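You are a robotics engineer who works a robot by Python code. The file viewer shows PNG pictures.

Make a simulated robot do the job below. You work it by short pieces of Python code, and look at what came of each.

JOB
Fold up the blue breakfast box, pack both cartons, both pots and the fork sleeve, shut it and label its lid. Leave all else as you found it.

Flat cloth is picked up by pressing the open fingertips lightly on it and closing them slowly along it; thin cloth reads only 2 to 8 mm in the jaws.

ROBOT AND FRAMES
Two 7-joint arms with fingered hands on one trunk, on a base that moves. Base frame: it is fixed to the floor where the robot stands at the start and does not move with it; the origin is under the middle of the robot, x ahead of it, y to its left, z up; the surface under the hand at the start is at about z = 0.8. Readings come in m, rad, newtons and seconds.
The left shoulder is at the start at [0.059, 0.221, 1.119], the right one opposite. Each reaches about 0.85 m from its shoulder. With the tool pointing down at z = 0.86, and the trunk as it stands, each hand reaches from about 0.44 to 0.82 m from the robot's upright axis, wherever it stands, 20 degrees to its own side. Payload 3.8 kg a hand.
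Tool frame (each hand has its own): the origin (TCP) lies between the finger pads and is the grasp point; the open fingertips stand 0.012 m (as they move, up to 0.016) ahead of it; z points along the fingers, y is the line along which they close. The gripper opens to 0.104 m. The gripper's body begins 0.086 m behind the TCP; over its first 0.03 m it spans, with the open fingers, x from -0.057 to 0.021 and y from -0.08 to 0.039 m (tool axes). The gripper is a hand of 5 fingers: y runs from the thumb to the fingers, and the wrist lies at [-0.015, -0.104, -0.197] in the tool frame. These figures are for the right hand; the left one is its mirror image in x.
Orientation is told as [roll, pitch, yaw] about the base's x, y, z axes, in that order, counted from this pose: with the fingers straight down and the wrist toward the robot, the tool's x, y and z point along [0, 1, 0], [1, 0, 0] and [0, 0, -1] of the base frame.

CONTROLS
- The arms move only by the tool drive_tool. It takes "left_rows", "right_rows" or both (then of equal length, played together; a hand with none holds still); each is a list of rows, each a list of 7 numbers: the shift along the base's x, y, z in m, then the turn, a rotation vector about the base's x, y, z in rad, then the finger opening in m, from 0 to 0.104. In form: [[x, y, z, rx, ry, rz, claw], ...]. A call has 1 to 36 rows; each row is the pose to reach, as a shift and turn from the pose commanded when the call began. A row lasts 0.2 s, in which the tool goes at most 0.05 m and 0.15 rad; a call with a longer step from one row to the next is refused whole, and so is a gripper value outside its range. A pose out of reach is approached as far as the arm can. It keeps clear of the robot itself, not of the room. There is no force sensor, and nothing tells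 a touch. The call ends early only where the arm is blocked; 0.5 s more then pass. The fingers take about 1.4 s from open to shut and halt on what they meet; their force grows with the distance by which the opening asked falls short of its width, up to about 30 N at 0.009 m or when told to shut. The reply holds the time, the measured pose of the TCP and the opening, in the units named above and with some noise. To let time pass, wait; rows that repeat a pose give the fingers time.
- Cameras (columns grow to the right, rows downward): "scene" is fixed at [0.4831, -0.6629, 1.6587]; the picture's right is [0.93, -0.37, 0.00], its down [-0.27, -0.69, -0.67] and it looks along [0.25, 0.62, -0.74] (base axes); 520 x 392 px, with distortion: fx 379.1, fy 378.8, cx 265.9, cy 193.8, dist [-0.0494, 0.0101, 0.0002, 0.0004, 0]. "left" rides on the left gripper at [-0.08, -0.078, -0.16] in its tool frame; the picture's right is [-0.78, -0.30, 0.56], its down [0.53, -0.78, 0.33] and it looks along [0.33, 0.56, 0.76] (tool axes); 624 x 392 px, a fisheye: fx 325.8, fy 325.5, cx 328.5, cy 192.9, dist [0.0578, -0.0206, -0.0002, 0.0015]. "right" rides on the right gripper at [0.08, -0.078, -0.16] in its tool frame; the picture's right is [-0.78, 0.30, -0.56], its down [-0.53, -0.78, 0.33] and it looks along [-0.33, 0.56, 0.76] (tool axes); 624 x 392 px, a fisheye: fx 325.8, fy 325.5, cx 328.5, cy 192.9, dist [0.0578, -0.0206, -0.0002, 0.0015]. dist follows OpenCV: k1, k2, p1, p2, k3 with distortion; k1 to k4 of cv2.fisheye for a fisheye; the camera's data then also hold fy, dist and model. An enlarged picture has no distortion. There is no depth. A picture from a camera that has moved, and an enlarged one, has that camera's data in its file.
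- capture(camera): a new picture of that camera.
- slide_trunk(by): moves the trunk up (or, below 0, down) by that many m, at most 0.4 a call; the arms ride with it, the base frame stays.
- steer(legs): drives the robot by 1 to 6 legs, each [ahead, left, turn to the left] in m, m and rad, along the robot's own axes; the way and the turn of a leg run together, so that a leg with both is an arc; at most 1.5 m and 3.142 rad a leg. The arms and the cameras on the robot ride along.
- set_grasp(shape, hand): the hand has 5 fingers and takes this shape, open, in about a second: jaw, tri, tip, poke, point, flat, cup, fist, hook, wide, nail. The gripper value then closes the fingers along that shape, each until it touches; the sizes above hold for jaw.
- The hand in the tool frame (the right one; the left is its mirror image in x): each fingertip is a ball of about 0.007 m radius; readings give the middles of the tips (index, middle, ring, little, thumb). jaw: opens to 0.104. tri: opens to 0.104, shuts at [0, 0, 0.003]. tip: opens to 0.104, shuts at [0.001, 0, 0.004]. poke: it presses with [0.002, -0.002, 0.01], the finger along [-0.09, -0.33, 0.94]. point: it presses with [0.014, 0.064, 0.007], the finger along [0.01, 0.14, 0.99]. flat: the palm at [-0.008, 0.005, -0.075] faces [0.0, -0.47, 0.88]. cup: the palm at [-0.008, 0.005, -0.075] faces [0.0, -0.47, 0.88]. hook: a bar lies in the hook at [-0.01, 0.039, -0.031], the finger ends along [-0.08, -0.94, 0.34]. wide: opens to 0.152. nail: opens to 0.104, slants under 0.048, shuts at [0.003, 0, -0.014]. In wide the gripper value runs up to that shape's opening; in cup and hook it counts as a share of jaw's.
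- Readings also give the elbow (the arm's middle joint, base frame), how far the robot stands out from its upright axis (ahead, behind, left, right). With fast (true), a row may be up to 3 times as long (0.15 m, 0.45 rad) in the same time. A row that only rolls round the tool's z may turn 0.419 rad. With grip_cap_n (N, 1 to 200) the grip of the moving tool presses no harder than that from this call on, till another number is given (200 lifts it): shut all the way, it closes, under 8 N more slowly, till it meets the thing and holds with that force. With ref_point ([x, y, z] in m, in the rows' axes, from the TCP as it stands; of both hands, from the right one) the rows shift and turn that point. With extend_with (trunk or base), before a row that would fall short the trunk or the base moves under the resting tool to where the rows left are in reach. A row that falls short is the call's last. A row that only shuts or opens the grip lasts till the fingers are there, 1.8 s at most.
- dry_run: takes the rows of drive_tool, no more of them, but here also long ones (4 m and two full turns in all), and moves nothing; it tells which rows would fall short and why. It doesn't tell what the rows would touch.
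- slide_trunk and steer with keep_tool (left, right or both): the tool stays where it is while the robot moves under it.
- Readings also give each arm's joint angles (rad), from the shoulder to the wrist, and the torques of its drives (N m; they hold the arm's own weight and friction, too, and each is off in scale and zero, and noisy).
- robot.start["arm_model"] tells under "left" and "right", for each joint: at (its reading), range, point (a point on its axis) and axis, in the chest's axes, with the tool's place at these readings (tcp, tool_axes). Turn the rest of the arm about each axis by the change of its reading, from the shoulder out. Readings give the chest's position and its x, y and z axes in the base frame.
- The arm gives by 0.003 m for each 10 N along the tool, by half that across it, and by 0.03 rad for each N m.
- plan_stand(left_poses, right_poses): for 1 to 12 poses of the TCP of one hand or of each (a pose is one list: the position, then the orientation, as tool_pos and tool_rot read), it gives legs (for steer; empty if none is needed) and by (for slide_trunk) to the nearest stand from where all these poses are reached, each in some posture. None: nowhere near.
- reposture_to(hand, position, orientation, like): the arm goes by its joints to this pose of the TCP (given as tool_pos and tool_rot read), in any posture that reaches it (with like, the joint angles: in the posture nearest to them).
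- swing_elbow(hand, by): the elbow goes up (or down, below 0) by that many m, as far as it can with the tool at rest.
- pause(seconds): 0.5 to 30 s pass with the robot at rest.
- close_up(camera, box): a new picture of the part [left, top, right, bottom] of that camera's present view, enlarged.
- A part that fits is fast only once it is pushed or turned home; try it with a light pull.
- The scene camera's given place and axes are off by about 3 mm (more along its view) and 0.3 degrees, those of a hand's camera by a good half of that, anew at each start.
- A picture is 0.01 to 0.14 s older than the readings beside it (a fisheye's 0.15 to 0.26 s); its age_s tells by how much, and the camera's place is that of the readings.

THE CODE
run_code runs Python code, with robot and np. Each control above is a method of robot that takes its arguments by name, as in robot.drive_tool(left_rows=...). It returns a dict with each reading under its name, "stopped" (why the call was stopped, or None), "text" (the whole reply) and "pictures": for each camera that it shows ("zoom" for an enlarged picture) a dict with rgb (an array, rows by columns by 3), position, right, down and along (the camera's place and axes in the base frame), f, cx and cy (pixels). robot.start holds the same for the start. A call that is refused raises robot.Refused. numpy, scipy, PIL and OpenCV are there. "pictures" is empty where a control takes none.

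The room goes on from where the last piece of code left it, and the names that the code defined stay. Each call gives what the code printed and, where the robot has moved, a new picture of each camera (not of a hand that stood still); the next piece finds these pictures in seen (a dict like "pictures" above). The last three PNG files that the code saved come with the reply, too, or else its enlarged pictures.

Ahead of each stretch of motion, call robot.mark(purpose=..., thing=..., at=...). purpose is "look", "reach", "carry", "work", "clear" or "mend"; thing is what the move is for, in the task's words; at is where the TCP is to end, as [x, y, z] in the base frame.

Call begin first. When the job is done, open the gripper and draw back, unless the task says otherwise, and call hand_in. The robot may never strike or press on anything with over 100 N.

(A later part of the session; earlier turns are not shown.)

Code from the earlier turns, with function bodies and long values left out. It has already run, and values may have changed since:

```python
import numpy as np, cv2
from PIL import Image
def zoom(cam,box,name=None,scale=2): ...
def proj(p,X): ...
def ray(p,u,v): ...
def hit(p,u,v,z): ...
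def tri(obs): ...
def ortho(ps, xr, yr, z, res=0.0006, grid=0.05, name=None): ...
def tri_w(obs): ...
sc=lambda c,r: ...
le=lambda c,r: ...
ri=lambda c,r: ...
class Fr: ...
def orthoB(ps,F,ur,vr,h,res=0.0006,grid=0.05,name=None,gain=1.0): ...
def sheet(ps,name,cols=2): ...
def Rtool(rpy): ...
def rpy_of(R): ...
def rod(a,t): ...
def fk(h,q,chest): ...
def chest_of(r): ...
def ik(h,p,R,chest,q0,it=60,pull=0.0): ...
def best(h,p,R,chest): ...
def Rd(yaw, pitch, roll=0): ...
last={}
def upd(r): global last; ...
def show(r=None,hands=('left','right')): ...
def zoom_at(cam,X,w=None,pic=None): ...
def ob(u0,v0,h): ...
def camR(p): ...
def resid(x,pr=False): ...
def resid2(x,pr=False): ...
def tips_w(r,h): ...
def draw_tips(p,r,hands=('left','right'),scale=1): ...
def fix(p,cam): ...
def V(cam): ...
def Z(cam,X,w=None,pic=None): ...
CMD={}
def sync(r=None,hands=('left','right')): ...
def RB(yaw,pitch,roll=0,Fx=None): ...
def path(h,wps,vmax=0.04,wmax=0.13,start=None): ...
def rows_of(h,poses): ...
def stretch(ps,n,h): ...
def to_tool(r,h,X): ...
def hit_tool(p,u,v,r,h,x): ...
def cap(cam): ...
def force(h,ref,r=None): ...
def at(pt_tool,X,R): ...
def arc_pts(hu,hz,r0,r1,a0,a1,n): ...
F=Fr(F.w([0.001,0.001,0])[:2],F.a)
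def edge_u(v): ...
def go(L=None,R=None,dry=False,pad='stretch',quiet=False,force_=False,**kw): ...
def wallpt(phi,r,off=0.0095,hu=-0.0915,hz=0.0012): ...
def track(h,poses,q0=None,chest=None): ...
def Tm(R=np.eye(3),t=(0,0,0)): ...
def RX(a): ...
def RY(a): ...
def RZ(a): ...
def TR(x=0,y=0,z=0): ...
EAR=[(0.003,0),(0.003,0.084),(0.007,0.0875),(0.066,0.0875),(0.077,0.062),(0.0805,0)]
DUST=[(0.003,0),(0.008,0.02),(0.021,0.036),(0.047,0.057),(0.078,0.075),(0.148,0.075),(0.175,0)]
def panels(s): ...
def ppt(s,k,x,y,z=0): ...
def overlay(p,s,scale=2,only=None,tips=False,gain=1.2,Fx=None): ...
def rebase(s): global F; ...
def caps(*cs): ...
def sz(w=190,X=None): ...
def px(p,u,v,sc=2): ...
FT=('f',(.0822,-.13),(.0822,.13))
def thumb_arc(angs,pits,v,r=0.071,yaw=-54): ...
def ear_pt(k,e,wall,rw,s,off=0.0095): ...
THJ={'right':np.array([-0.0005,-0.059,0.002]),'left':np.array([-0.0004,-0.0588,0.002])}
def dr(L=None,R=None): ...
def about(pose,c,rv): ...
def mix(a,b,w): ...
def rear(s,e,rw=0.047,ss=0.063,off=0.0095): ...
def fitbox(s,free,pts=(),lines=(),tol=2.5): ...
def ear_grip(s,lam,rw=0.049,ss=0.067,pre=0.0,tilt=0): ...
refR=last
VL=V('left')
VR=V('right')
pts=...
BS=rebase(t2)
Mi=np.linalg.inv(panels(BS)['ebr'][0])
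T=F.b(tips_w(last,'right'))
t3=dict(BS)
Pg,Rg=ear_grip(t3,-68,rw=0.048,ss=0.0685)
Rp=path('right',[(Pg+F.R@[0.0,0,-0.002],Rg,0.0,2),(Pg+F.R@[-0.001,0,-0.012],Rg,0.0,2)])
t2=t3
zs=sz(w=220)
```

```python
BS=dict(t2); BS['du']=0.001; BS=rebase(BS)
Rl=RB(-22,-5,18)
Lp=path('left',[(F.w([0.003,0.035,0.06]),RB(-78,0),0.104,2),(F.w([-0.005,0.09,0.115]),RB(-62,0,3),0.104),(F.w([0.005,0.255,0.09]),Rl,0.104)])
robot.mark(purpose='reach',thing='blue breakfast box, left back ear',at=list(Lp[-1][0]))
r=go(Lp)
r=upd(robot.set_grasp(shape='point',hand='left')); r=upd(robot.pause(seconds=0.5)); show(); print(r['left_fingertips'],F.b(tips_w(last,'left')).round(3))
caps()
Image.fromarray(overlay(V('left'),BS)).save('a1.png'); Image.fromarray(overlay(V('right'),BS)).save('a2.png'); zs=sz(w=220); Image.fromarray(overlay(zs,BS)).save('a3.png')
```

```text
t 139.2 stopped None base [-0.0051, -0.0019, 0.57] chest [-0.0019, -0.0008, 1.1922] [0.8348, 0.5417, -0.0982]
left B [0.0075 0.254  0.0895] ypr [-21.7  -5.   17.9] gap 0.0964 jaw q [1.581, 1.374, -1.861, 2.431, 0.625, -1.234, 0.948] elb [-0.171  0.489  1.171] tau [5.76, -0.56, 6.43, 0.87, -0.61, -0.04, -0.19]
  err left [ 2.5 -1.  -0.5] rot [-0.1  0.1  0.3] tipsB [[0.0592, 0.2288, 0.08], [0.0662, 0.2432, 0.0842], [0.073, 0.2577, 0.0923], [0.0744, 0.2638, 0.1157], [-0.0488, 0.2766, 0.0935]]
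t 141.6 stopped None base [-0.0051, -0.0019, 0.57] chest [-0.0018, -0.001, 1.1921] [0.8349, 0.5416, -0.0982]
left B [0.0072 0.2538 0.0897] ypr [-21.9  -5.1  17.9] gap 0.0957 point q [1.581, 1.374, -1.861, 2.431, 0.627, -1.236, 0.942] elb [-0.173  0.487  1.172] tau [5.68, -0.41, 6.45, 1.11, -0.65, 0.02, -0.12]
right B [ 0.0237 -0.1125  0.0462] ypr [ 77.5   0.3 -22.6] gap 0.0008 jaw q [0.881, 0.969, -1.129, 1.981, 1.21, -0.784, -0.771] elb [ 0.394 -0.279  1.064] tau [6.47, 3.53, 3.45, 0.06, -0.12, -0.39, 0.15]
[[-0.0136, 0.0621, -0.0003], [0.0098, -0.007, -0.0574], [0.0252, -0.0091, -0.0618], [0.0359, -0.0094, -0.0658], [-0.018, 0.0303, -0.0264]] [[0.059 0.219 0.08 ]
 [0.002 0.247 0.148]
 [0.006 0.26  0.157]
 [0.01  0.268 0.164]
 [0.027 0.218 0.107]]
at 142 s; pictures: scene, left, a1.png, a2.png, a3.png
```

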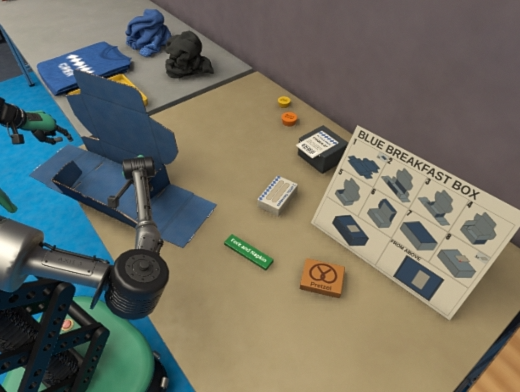

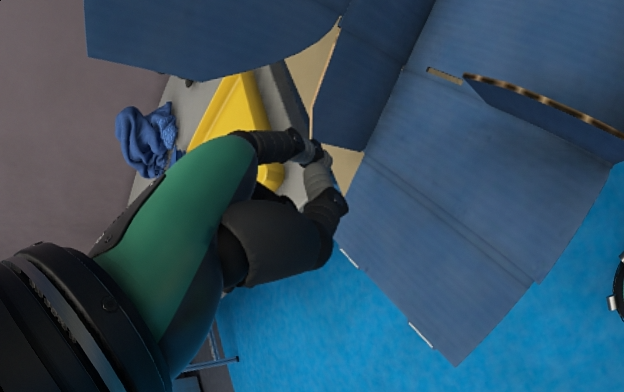

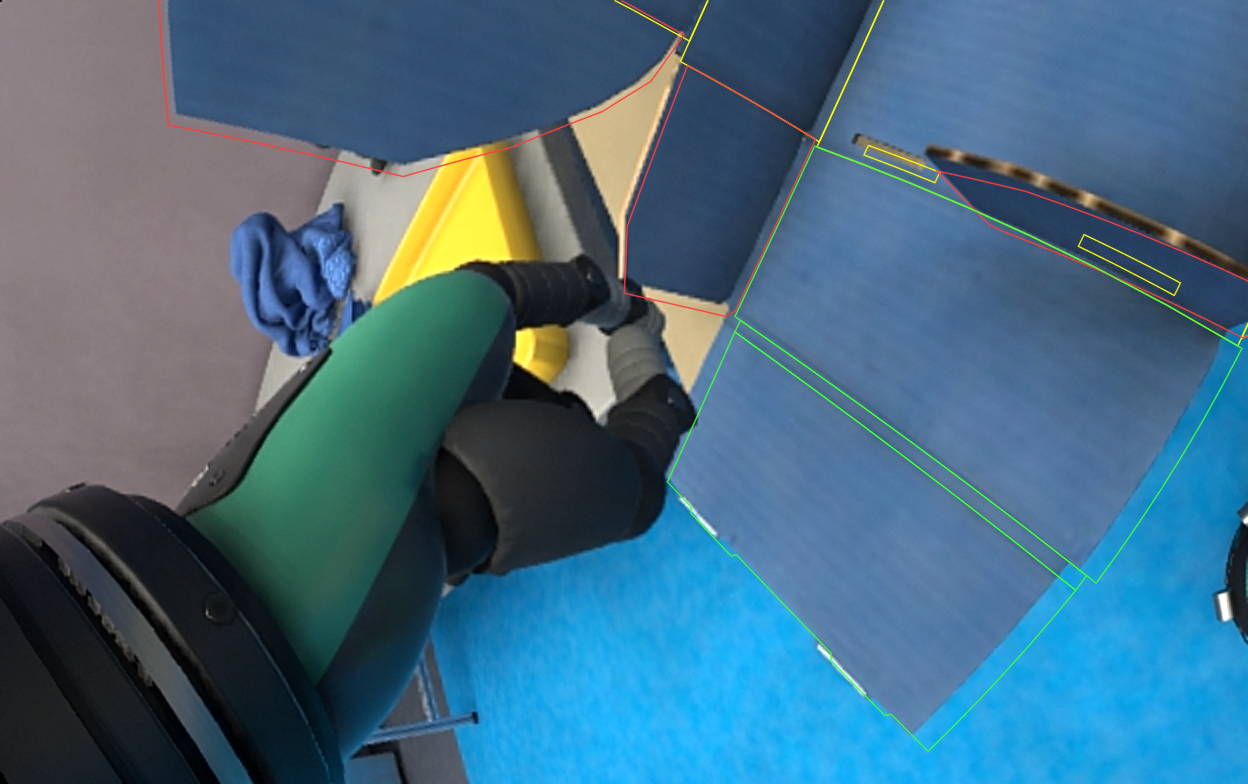

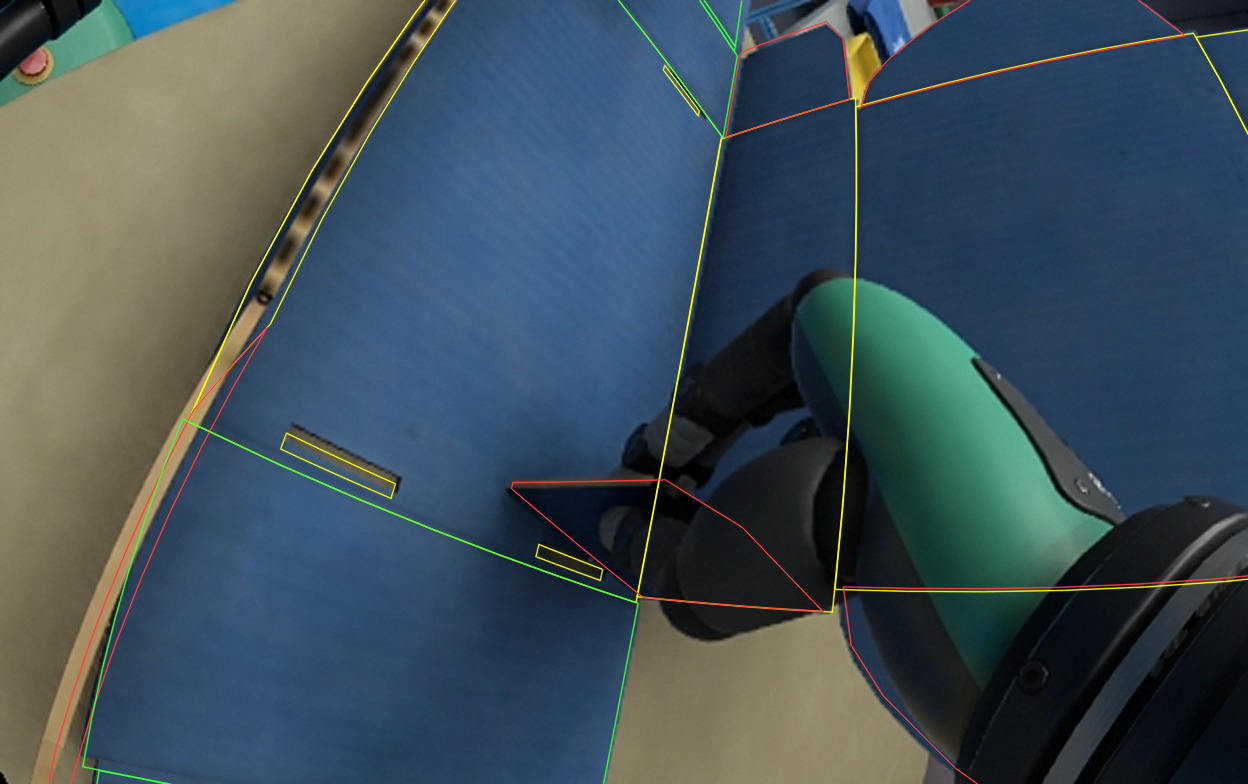

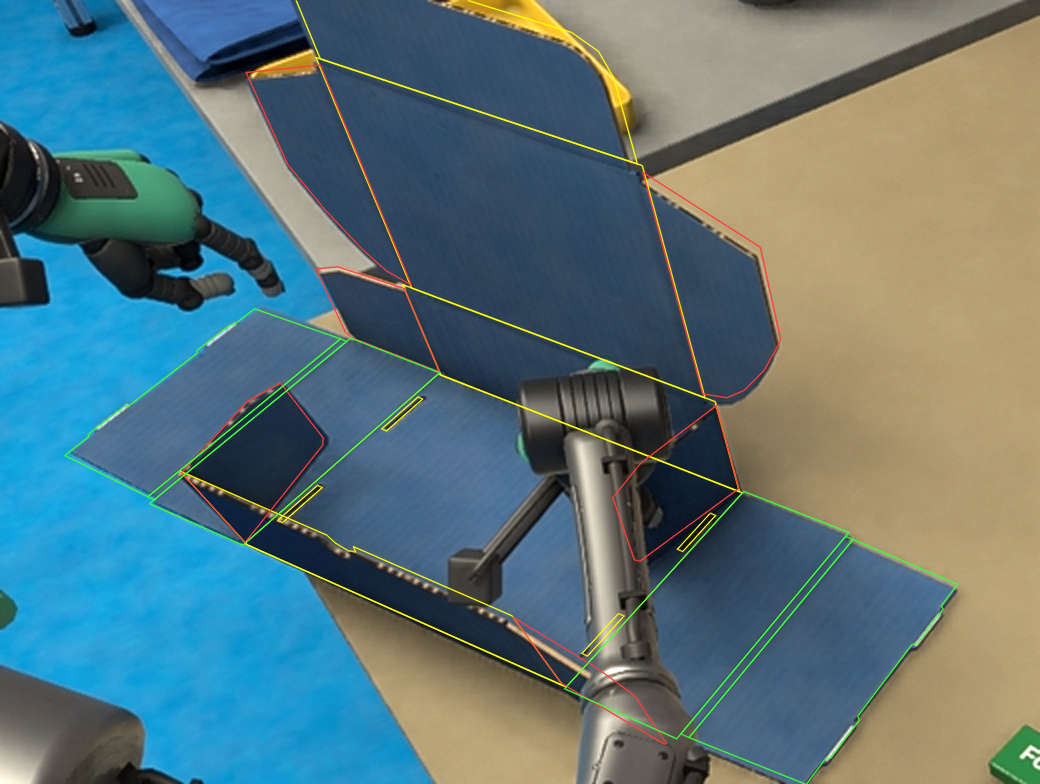

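```python
sync(hands=('left',))
PT=np.array([-0.0136,0.0621,-0.0003]); OL=np.array([0.003,-0.003,0])
def bl(e,rw=0.055,ss=0.066,off=0.0085):
    s=dict(BS); s['ebl']=e; return ppt(s,'ebl',rw,ss,-off)+OL
R1=RB(-22,-16,20)
Lp=path('left',[(at(PT,F.w([0.095,0.242,0.062]),R1),R1,None),(at(PT,F.w([0.112,0.232,0.056]),R1),R1,None),(at(PT,F.w([0.109,0.198,0.056]),R1),R1,None)])
for e_,y_,ro in [(8,-22,18),(25,-22,14),(45,-21,10),(65,-20,6),(85,-18,3),(105,-16,0),(125,-14,0),(142,-12,0),(155,-10,0)]:
    R_=RB(y_,-20,ro); Lp.append((at(PT,F.w(bl(e_)),R_),R_,0.104))
Lp=path('left',Lp,vmax=0.045); print(bl(155))
robot.mark(purpose='work',thing='blue breakfast box, left back ear',at=list(Lp[-1][0]))
r=go(Lp); caps(); t2=dict(BS); t2['ebl']=155
Image.fromarray(overlay(V('left'),t2)).save('a1.png'); Image.fromarray(overlay(V('right'),t2)).save('a2.png'); zs=sz(w=220); Image.fromarray(overlay(zs,t2)).save('a3.png')
```

```text
[0.05890358 0.07127594 0.0562    ]
t 144.7 stopped None base [-0.005, -0.002, 0.57] chest [-0.0003, -0.001, 1.1864] [0.8346, 0.5414, -0.1018]
left B [0.001  0.0969 0.0741] ypr [-10.4 -20.3   0.2] gap 0.0 point q [1.618, 0.826, -1.784, 2.08, 1.121, -1.29, 1.326] elb [-0.01   0.49   1.167] tau [8.94, -0.36, 7.59, 0.4, -0.6, 0.27, -0.09]
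  err left [-2.7  2.1 -3.1] rot [ 0.3  0.3 -0.5] tipsB [[0.0559, 0.0704, 0.0535], [0.0159, 0.1039, 0.1304], [0.0183, 0.1191, 0.1353], [0.0214, 0.1294, 0.1392], [0.0347, 0.0723, 0.0883]]
at 145 s; pictures: scene, left, a1.png, a2.png, a3.png
```

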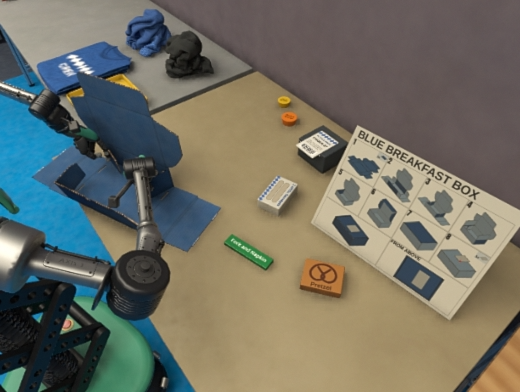

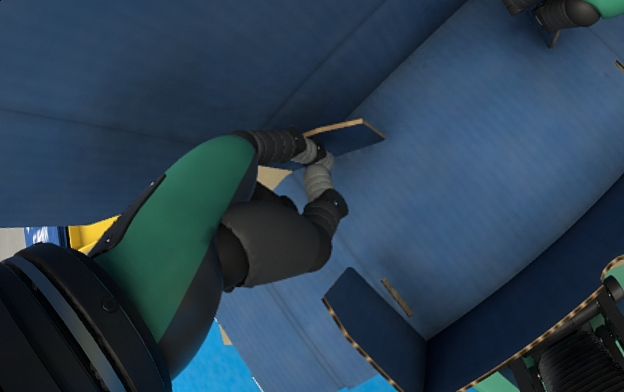

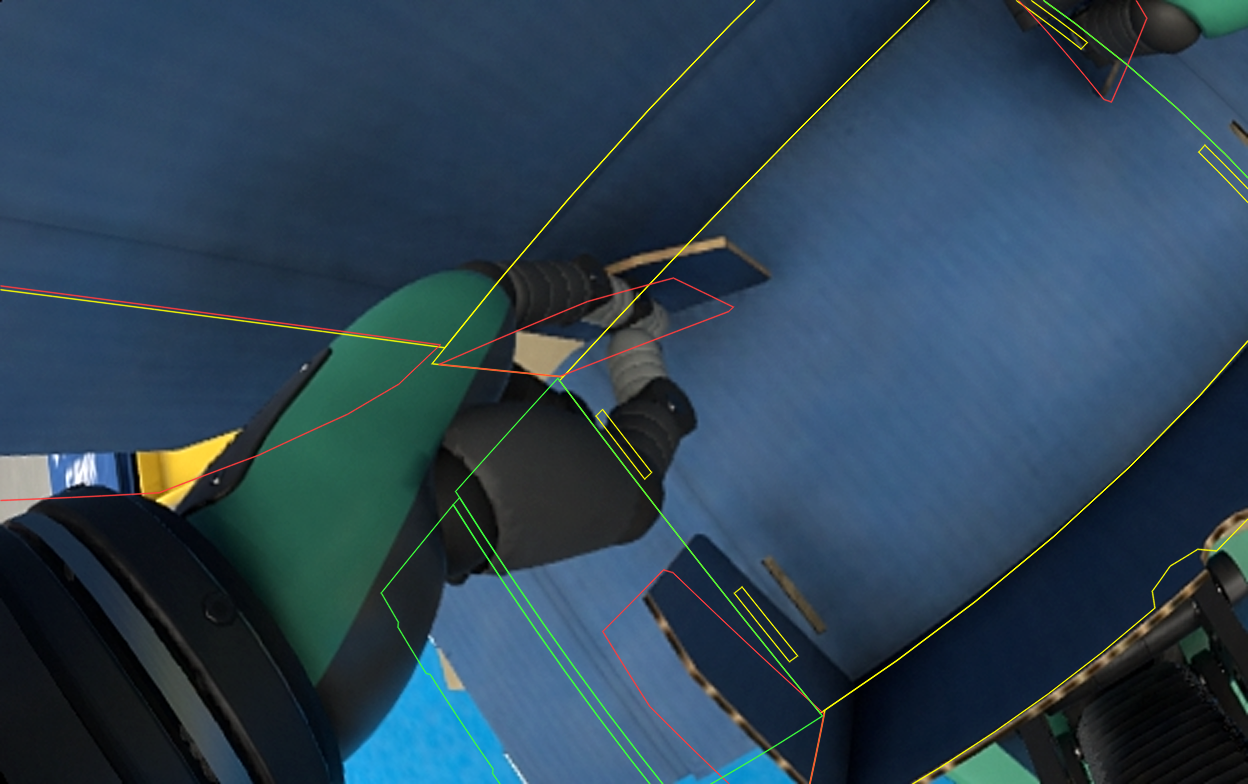

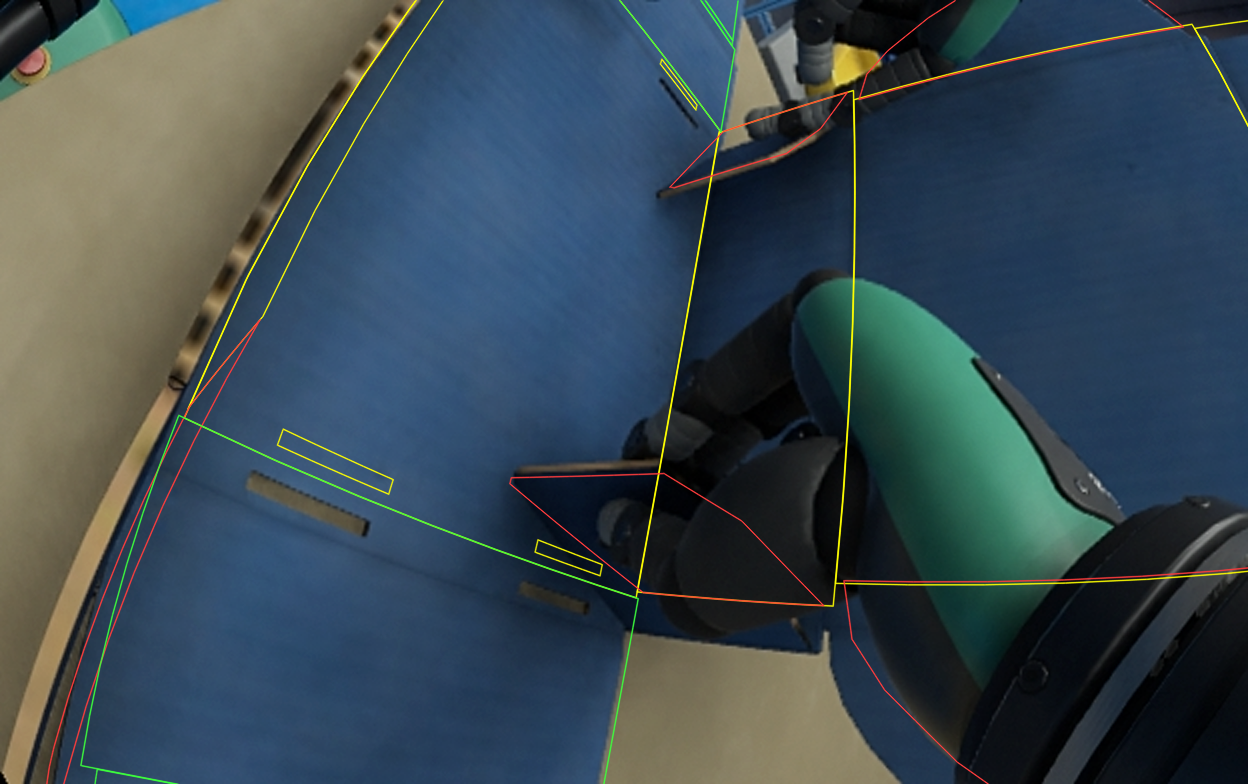

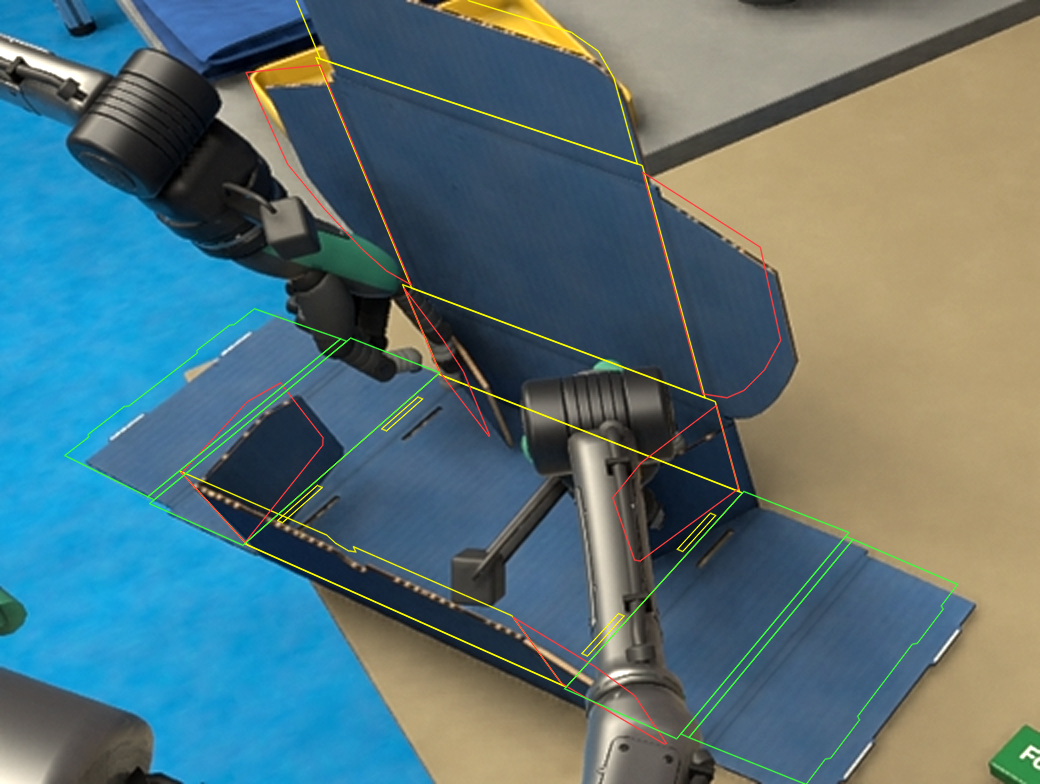

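```python
VL=V('left');VR=V('right')
pts=[px(VR,307,504)+('base',-.0485,-.127),px(VR,553,598)+('base',.0485,-.127),px(VR,678,103)+('base',.0485,.127),px(VR,517,471)+('ebr',.007,-.0875),px(VR,660,194)+('ebl',.007,.0875),px(VR,822,653)+('b',.084,-.1305),
px(VL,794,596)+('base',-.0485,.127),px(VL,723,241)+('ebl',.066,.0875),px(VL,646,598)+('efl',.066,-.0875),
px(zs,778,271)+('dr',.148,-.075),px(zs,797,360)+('dr',.078,-.075),px(zs,267,87)+('dl',.148,.075),px(zs,975,607)+('ir',.082,.086),px(zs,276,319)+('il',.082,-.086),px(zs,88,465)+('il',.082,.086),px(zs,298,396)+('efl',.066,-.0875),px(zs,343,451)+('efl',.007,-.0875),px(zs,196,486)+('f',.0822,-.1305),px(zs,422,423)+('base',.0485,.127),px(zs,333,82)+('lid',.176,.1225),px(zs,660,187)+('lid',.18,-.1225)]
t2=fitbox(t2,['du','dv','yaw','ebr','ebl','b','lid','f','efl','dl','dr'],pts)
BS=rebase(t2); show(); print(np.degrees(F.a),Fr((0,0),0.575,0).b(F.c))
Mi=np.linalg.inv(panels(BS)['ebr'][0]); T=F.b(tips_w(last,'right')); print((np.c_[T,np.ones(5)]@Mi.T)[:,:3].round(4))
print([round(edge_u(v),3) for v in (-0.13,0,0.08,0.13,0.22,0.3)])
o=orthoB([V('scene'),zs],F,(-0.2,0.3),(0,0.55),0.0,res=0.0007,name='o1.png')
```

```text
{'du': np.float64(-0.0042), 'dv': np.float64(-0.0179), 'yaw': np.float64(-1.0), 'ebr': np.float64(116.6), 'ebl': np.float64(150.9), 'b': np.float64(87.7), 'lid': np.float64(5.1), 'f': np.float64(80.5), 'efl': np.float64(87.0), 'dl': np.float64(-0.6), 'dr': np.float64(0.8)} rms mm 1.57
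t 144.7 stopped None base [-0.005, -0.002, 0.57] chest [-0.0003, -0.001, 1.1864] [0.8346, 0.5414, -0.1018]
left B [0.0031 0.1149 0.0741] ypr [ -9.4 -20.3   0.2] gap 0.0 point q [1.618, 0.826, -1.784, 2.08, 1.121, -1.29, 1.326] elb [-0.01   0.49   1.167] tau [8.94, -0.36, 7.59, 0.4, -0.6, 0.27, -0.09]
right B [ 0.0306 -0.0971  0.0466] ypr [ 77.9   0.3 -22.6] gap 0.0008 jaw q [0.887, 0.976, -1.124, 1.988, 1.208, -0.789, -0.761] elb [ 0.395 -0.279  1.064] tau [5.64, 1.7, 1.49, 1.5, 0.42, -0.45, 0.06]
41.31126690829621 [ 0.4211614  -0.00992602  0.8       ]
[[ 0.0378 -0.0745  0.0047]
 [ 0.0455 -0.0614  0.006 ]
 [ 0.0539 -0.0468  0.007 ]
 [ 0.0727 -0.0397  0.0098]
 [ 0.0409 -0.0712 -0.0059]]
[np.float64(-0.189), np.float64(-0.131), np.float64(-0.095), np.float64(-0.072), np.float64(-0.032), np.float64(0.004)]
at 145 s; pictures: o1.png
```

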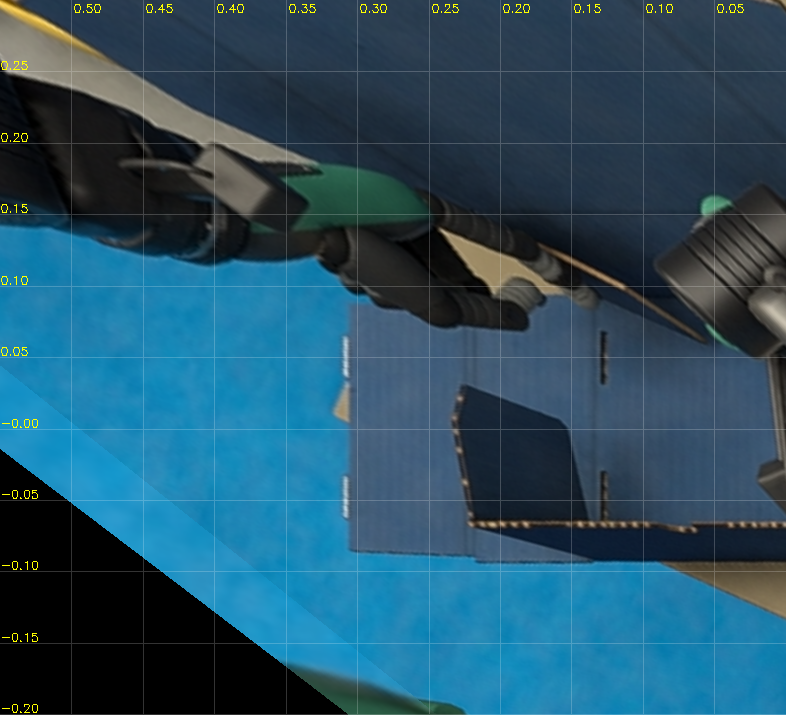

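```python
sync(hands=('left',))
R1=RB(-12,-20,5); Rw=RB(-88,45)
Lp=path('left',[(at(PT,F.w([0.045,0.10,0.10]),R1),R1,None,3),(F.w([-0.015,0.24,0.11]),RB(-45,8,8),None),(at(THJ['left'],F.w([-0.045,0.34,0.02]),Rw),Rw,0.104)])
Rp=path('right',[(np.r_[CMD['right'][0][:2],0.798],None,0.0,6)])
robot.mark(purpose='reach',thing='blue breakfast box, left side wall',at=list(Lp[-1][0]))
r=go(Lp,Rp,pad='hold'); print(force('right',refR))
r=upd(robot.set_grasp(shape='jaw',hand='left')); show()
caps(); BS.update(ebl=90,b=90,lid=3)
Image.fromarray(overlay(V('left'),BS)).save('a1.png'); Image.fromarray(overlay(V('right'),BS)).save('a2.png'); zs=sz(w=220); Image.fromarray(overlay(zs,BS)).save('a3.png')
```

```text
t 150.5 stopped None base [-0.0051, -0.0019, 0.57] chest [-0.0024, -0.0012, 1.1885] [0.8348, 0.5416, -0.0987]
left B [-0.0404  0.2987  0.0639] ypr [-87.7  45.2  -0.1] gap 0.0 point q [-0.209, 1.388, -0.307, 1.649, -0.187, 1.211, 0.99] elb [-0.237  0.449  1.117] tau [3.9, 6.75, 6.46, 1.26, 0.72, 0.63, -0.11]
right B [ 0.0314 -0.0968  0.0188] ypr [ 78.2   0.5 -23.4] gap 0.0018 jaw q [0.84, 0.946, -1.145, 1.932, 1.169, -0.726, -0.796] elb [ 0.389 -0.273  1.049] tau [-4.5, 2.13, -7.85, -2.09, 0.33, -1.71, 0.2]
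  err left [ 2.8 -1.2  0.9] rot [-0.2  0.1  0.3] tipsB [[-0.0524, 0.2534, 0.1083], [-0.0324, 0.3447, 0.0994], [-0.0172, 0.3499, 0.1009], [-0.0066, 0.3534, 0.1035], [-0.0582, 0.2954, 0.104]]
  err right [ 3.8 -0.4 20.8] rot [ 0.2 -1.5  0.2] tipsB [[0.0294, -0.0927, 0.0137], [0.0417, -0.098, 0.0222], [0.0549, -0.1033, 0.0292], [0.0637, -0.1035, 0.0477], [0.0294, -0.1044, 0.0176]]
[ -6.3 -10.1  40.3]
t 151.4 stopped None base [-0.0051, -0.0019, 0.57] chest [-0.0025, -0.0013, 1.1885] [0.8348, 0.5416, -0.0987]
left B [-0.0407  0.2984  0.064 ] ypr [-87.7  45.3  -0.1] gap 0.0928 jaw q [-0.209, 1.388, -0.307, 1.651, -0.185, 1.21, 0.99] elb [-0.237  0.449  1.117] tau [3.99, 6.75, 6.58, 1.2, 0.77, 0.7, -0.2]
right B [ 0.0313 -0.0969  0.0188] ypr [ 78.2   0.5 -23.4] gap 0.0018 jaw q [0.84, 0.946, -1.145, 1.932, 1.169, -0.726, -0.796] elb [ 0.389 -0.273  1.049] tau [-4.98, 1.32, -8.25, -2.1, 0.36, -1.74, 0.15]
at 152 s; pictures: scene, right, left, a1.png, a2.png, a3.png
```

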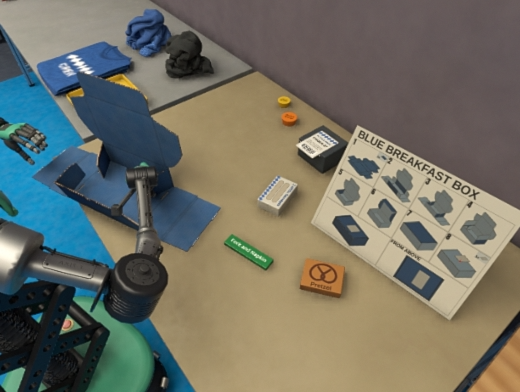

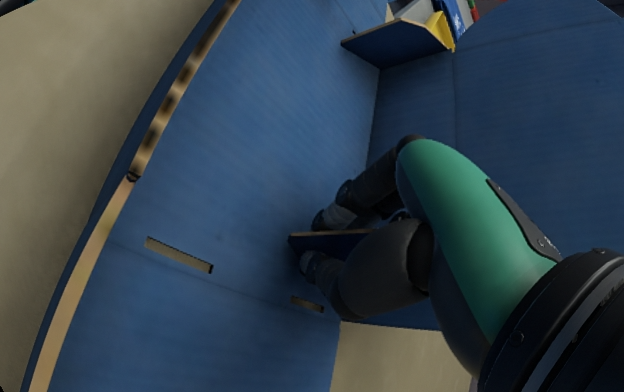

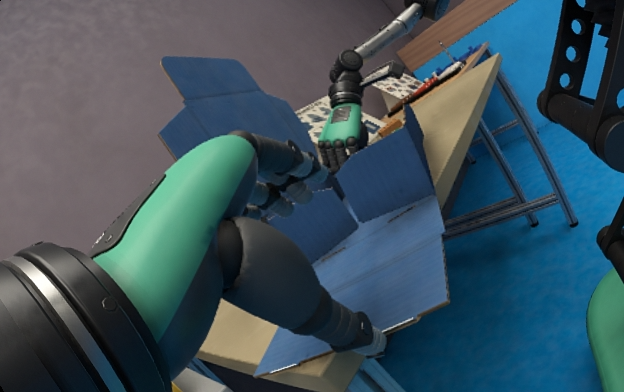

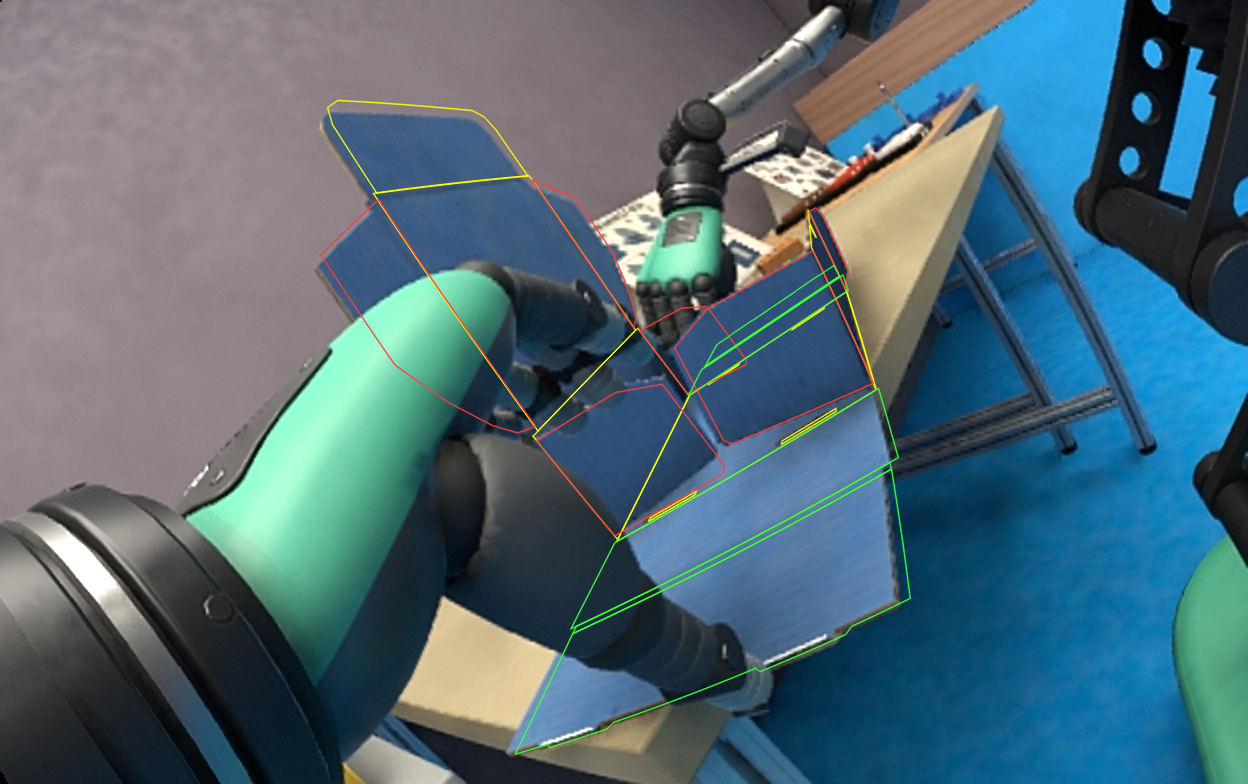

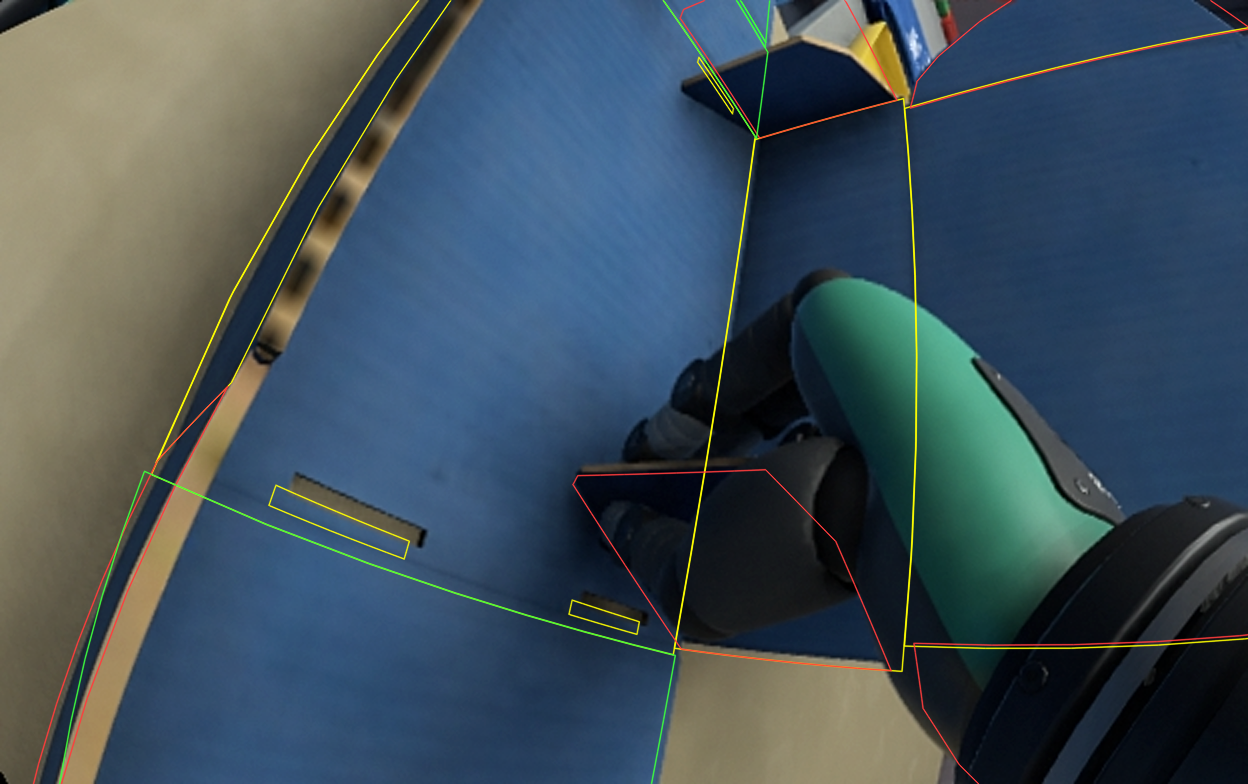

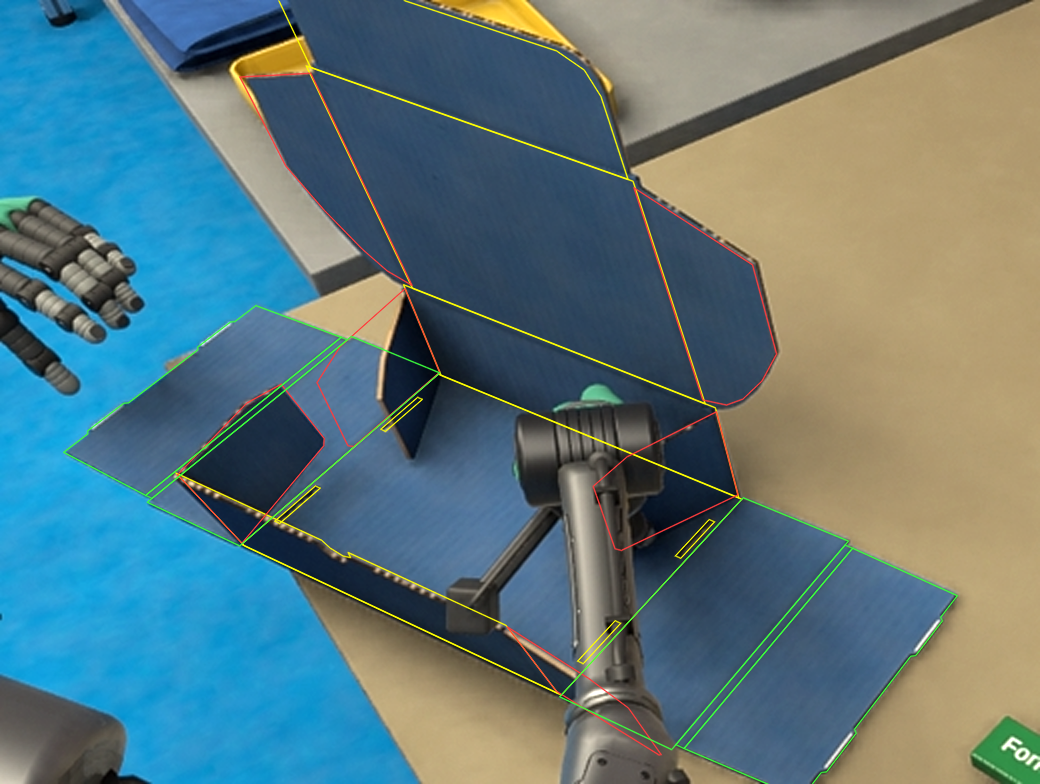

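```python
Rp=path('right',[(CMD['right'][0]+[0,0,0.016],None,0.0,2)])
robot.mark(purpose='work',thing='blue breakfast box, held by the right back ear',at=list(Rp[-1][0]))
r=go(None,Rp); print(force('right',refR))
caps()
Image.fromarray(overlay(V('right'),BS)).save('a2.png'); zs=sz(w=220); Image.fromarray(overlay(zs,BS)).save('a3.png')
sheet([Z('right',F.w([0.03,-0.1,0.01]),w=130),Z('right',F.w([0.04,0.1,0.01]),w=130)],'s1.png')
```

```text
t 152.3 stopped None base [-0.0051, -0.0018, 0.57] chest [0.0004, -0.0002, 1.1875] [0.8343, 0.5418, -0.102]
right B [ 0.0313 -0.0962  0.02  ] ypr [ 78.2   0.3 -22.5] gap 0.0014 jaw q [0.848, 0.951, -1.141, 1.939, 1.185, -0.745, -0.794] elb [ 0.39  -0.276  1.054] tau [8.09, 2.04, 3.49, 1.61, 0.25, -0.3, 0.05]
  err right [3.7 0.3 6. ] rot [ 0.2 -0.5  0.2] tipsB [[0.0292, -0.092, 0.0149], [0.0419, -0.098, 0.0218], [0.055, -0.1026, 0.03], [0.0641, -0.1029, 0.0484], [0.0281, -0.1032, 0.0182]]
[-0.6 -2.2 10. ]
at 152 s; pictures: scene, a2.png, a3.png, s1.png
```

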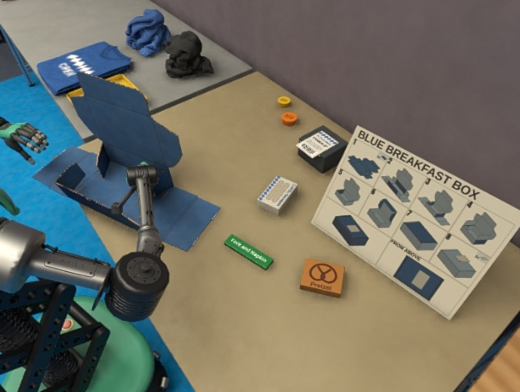

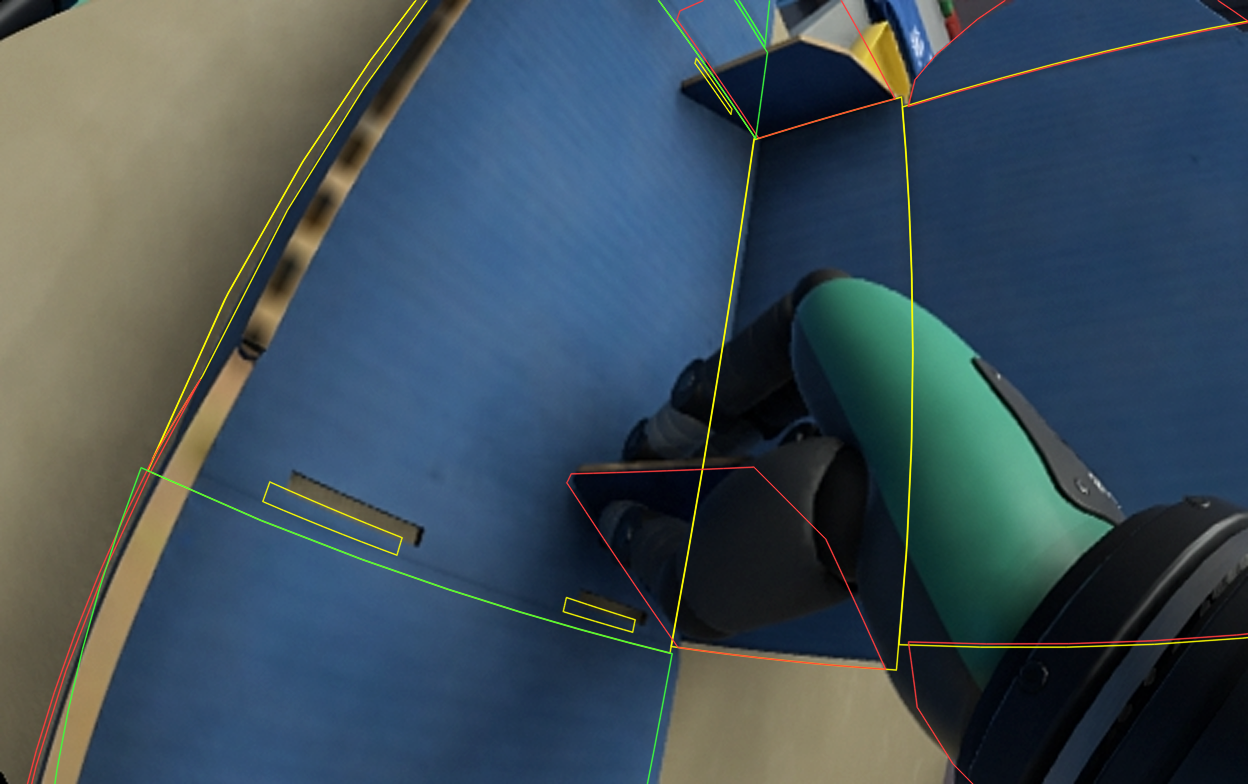

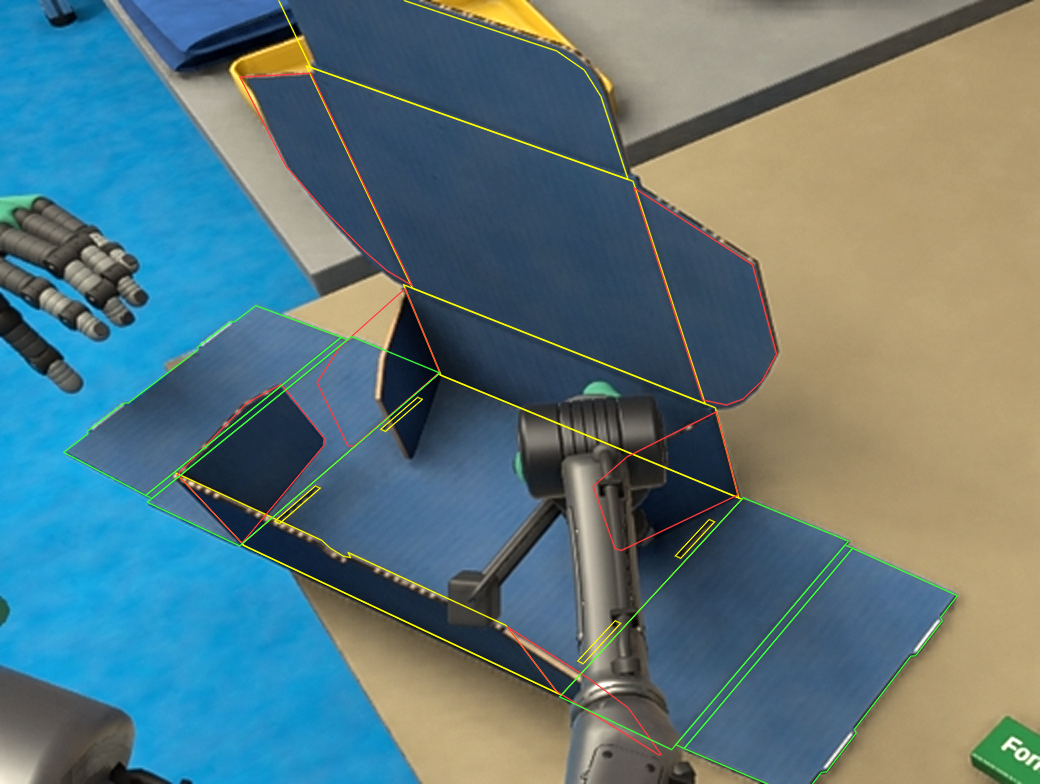

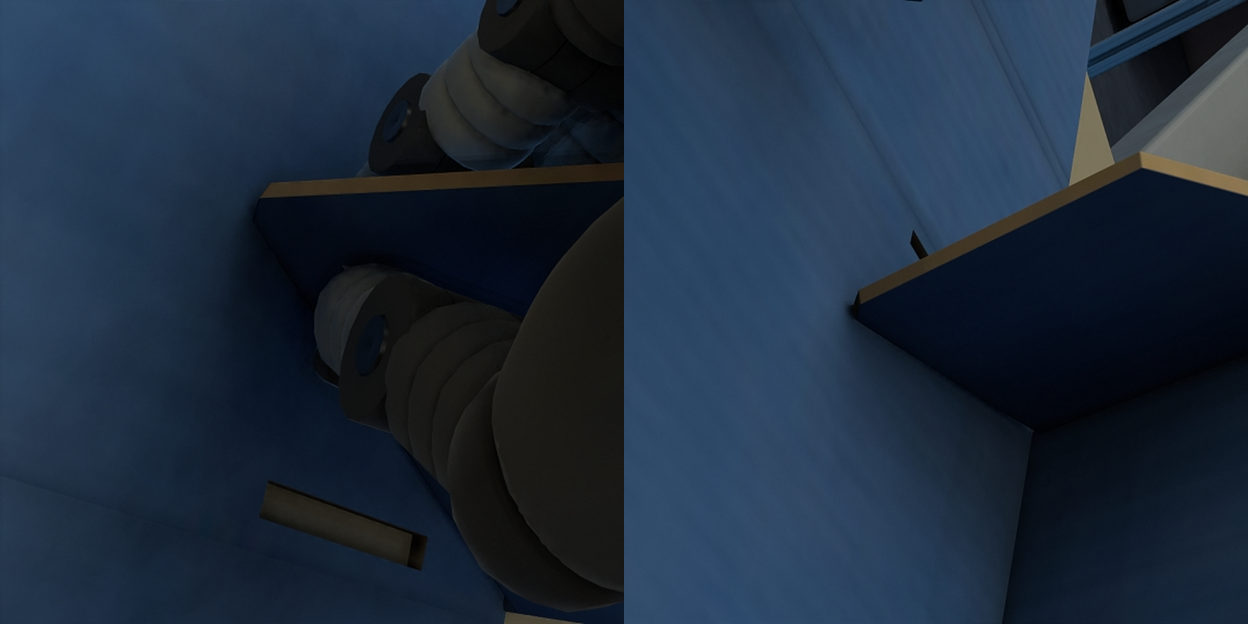

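```python
import inspect
print(EAR,DUST)
caps()
BS['ebl']=120
Image.fromarray(overlay(sz(),BS)).save('a.png')
Image.fromarray(overlay(V('left'),BS)).save('b.png')
Image.fromarray(overlay(V('right'),BS)).save('c.png')
show()
```

```text
[(0.003, 0), (0.003, 0.084), (0.007, 0.0875), (0.066, 0.0875), (0.077, 0.062), (0.0805, 0)] [(0.003, 0), (0.008, 0.02), (0.021, 0.036), (0.047, 0.057), (0.078, 0.075), (0.148, 0.075), (0.175, 0)]
t 152.3 stopped None base [-0.0051, -0.0018, 0.57] chest [0.0004, -0.0002, 1.1875] [0.8343, 0.5418, -0.102]
left B [-0.0385  0.2993  0.0628] ypr [-87.4  45.3  -0.4] gap 0.1013 jaw q [-0.209, 1.389, -0.305, 1.651, -0.183, 1.211, 0.991] elb [-0.237  0.449  1.117] tau [4.39, 6.84, 6.62, 1.08, 0.68, 0.74, -0.09]
right B [ 0.0313 -0.0962  0.02  ] ypr [ 78.2   0.3 -22.5] gap 0.0014 jaw q [0.848, 0.951, -1.141, 1.939, 1.185, -0.745, -0.794] elb [ 0.39  -0.276  1.054] tau [8.09, 2.04, 3.49, 1.61, 0.25, -0.3, 0.05]
at 152 s; pictures: a.png, b.png, c.png
```

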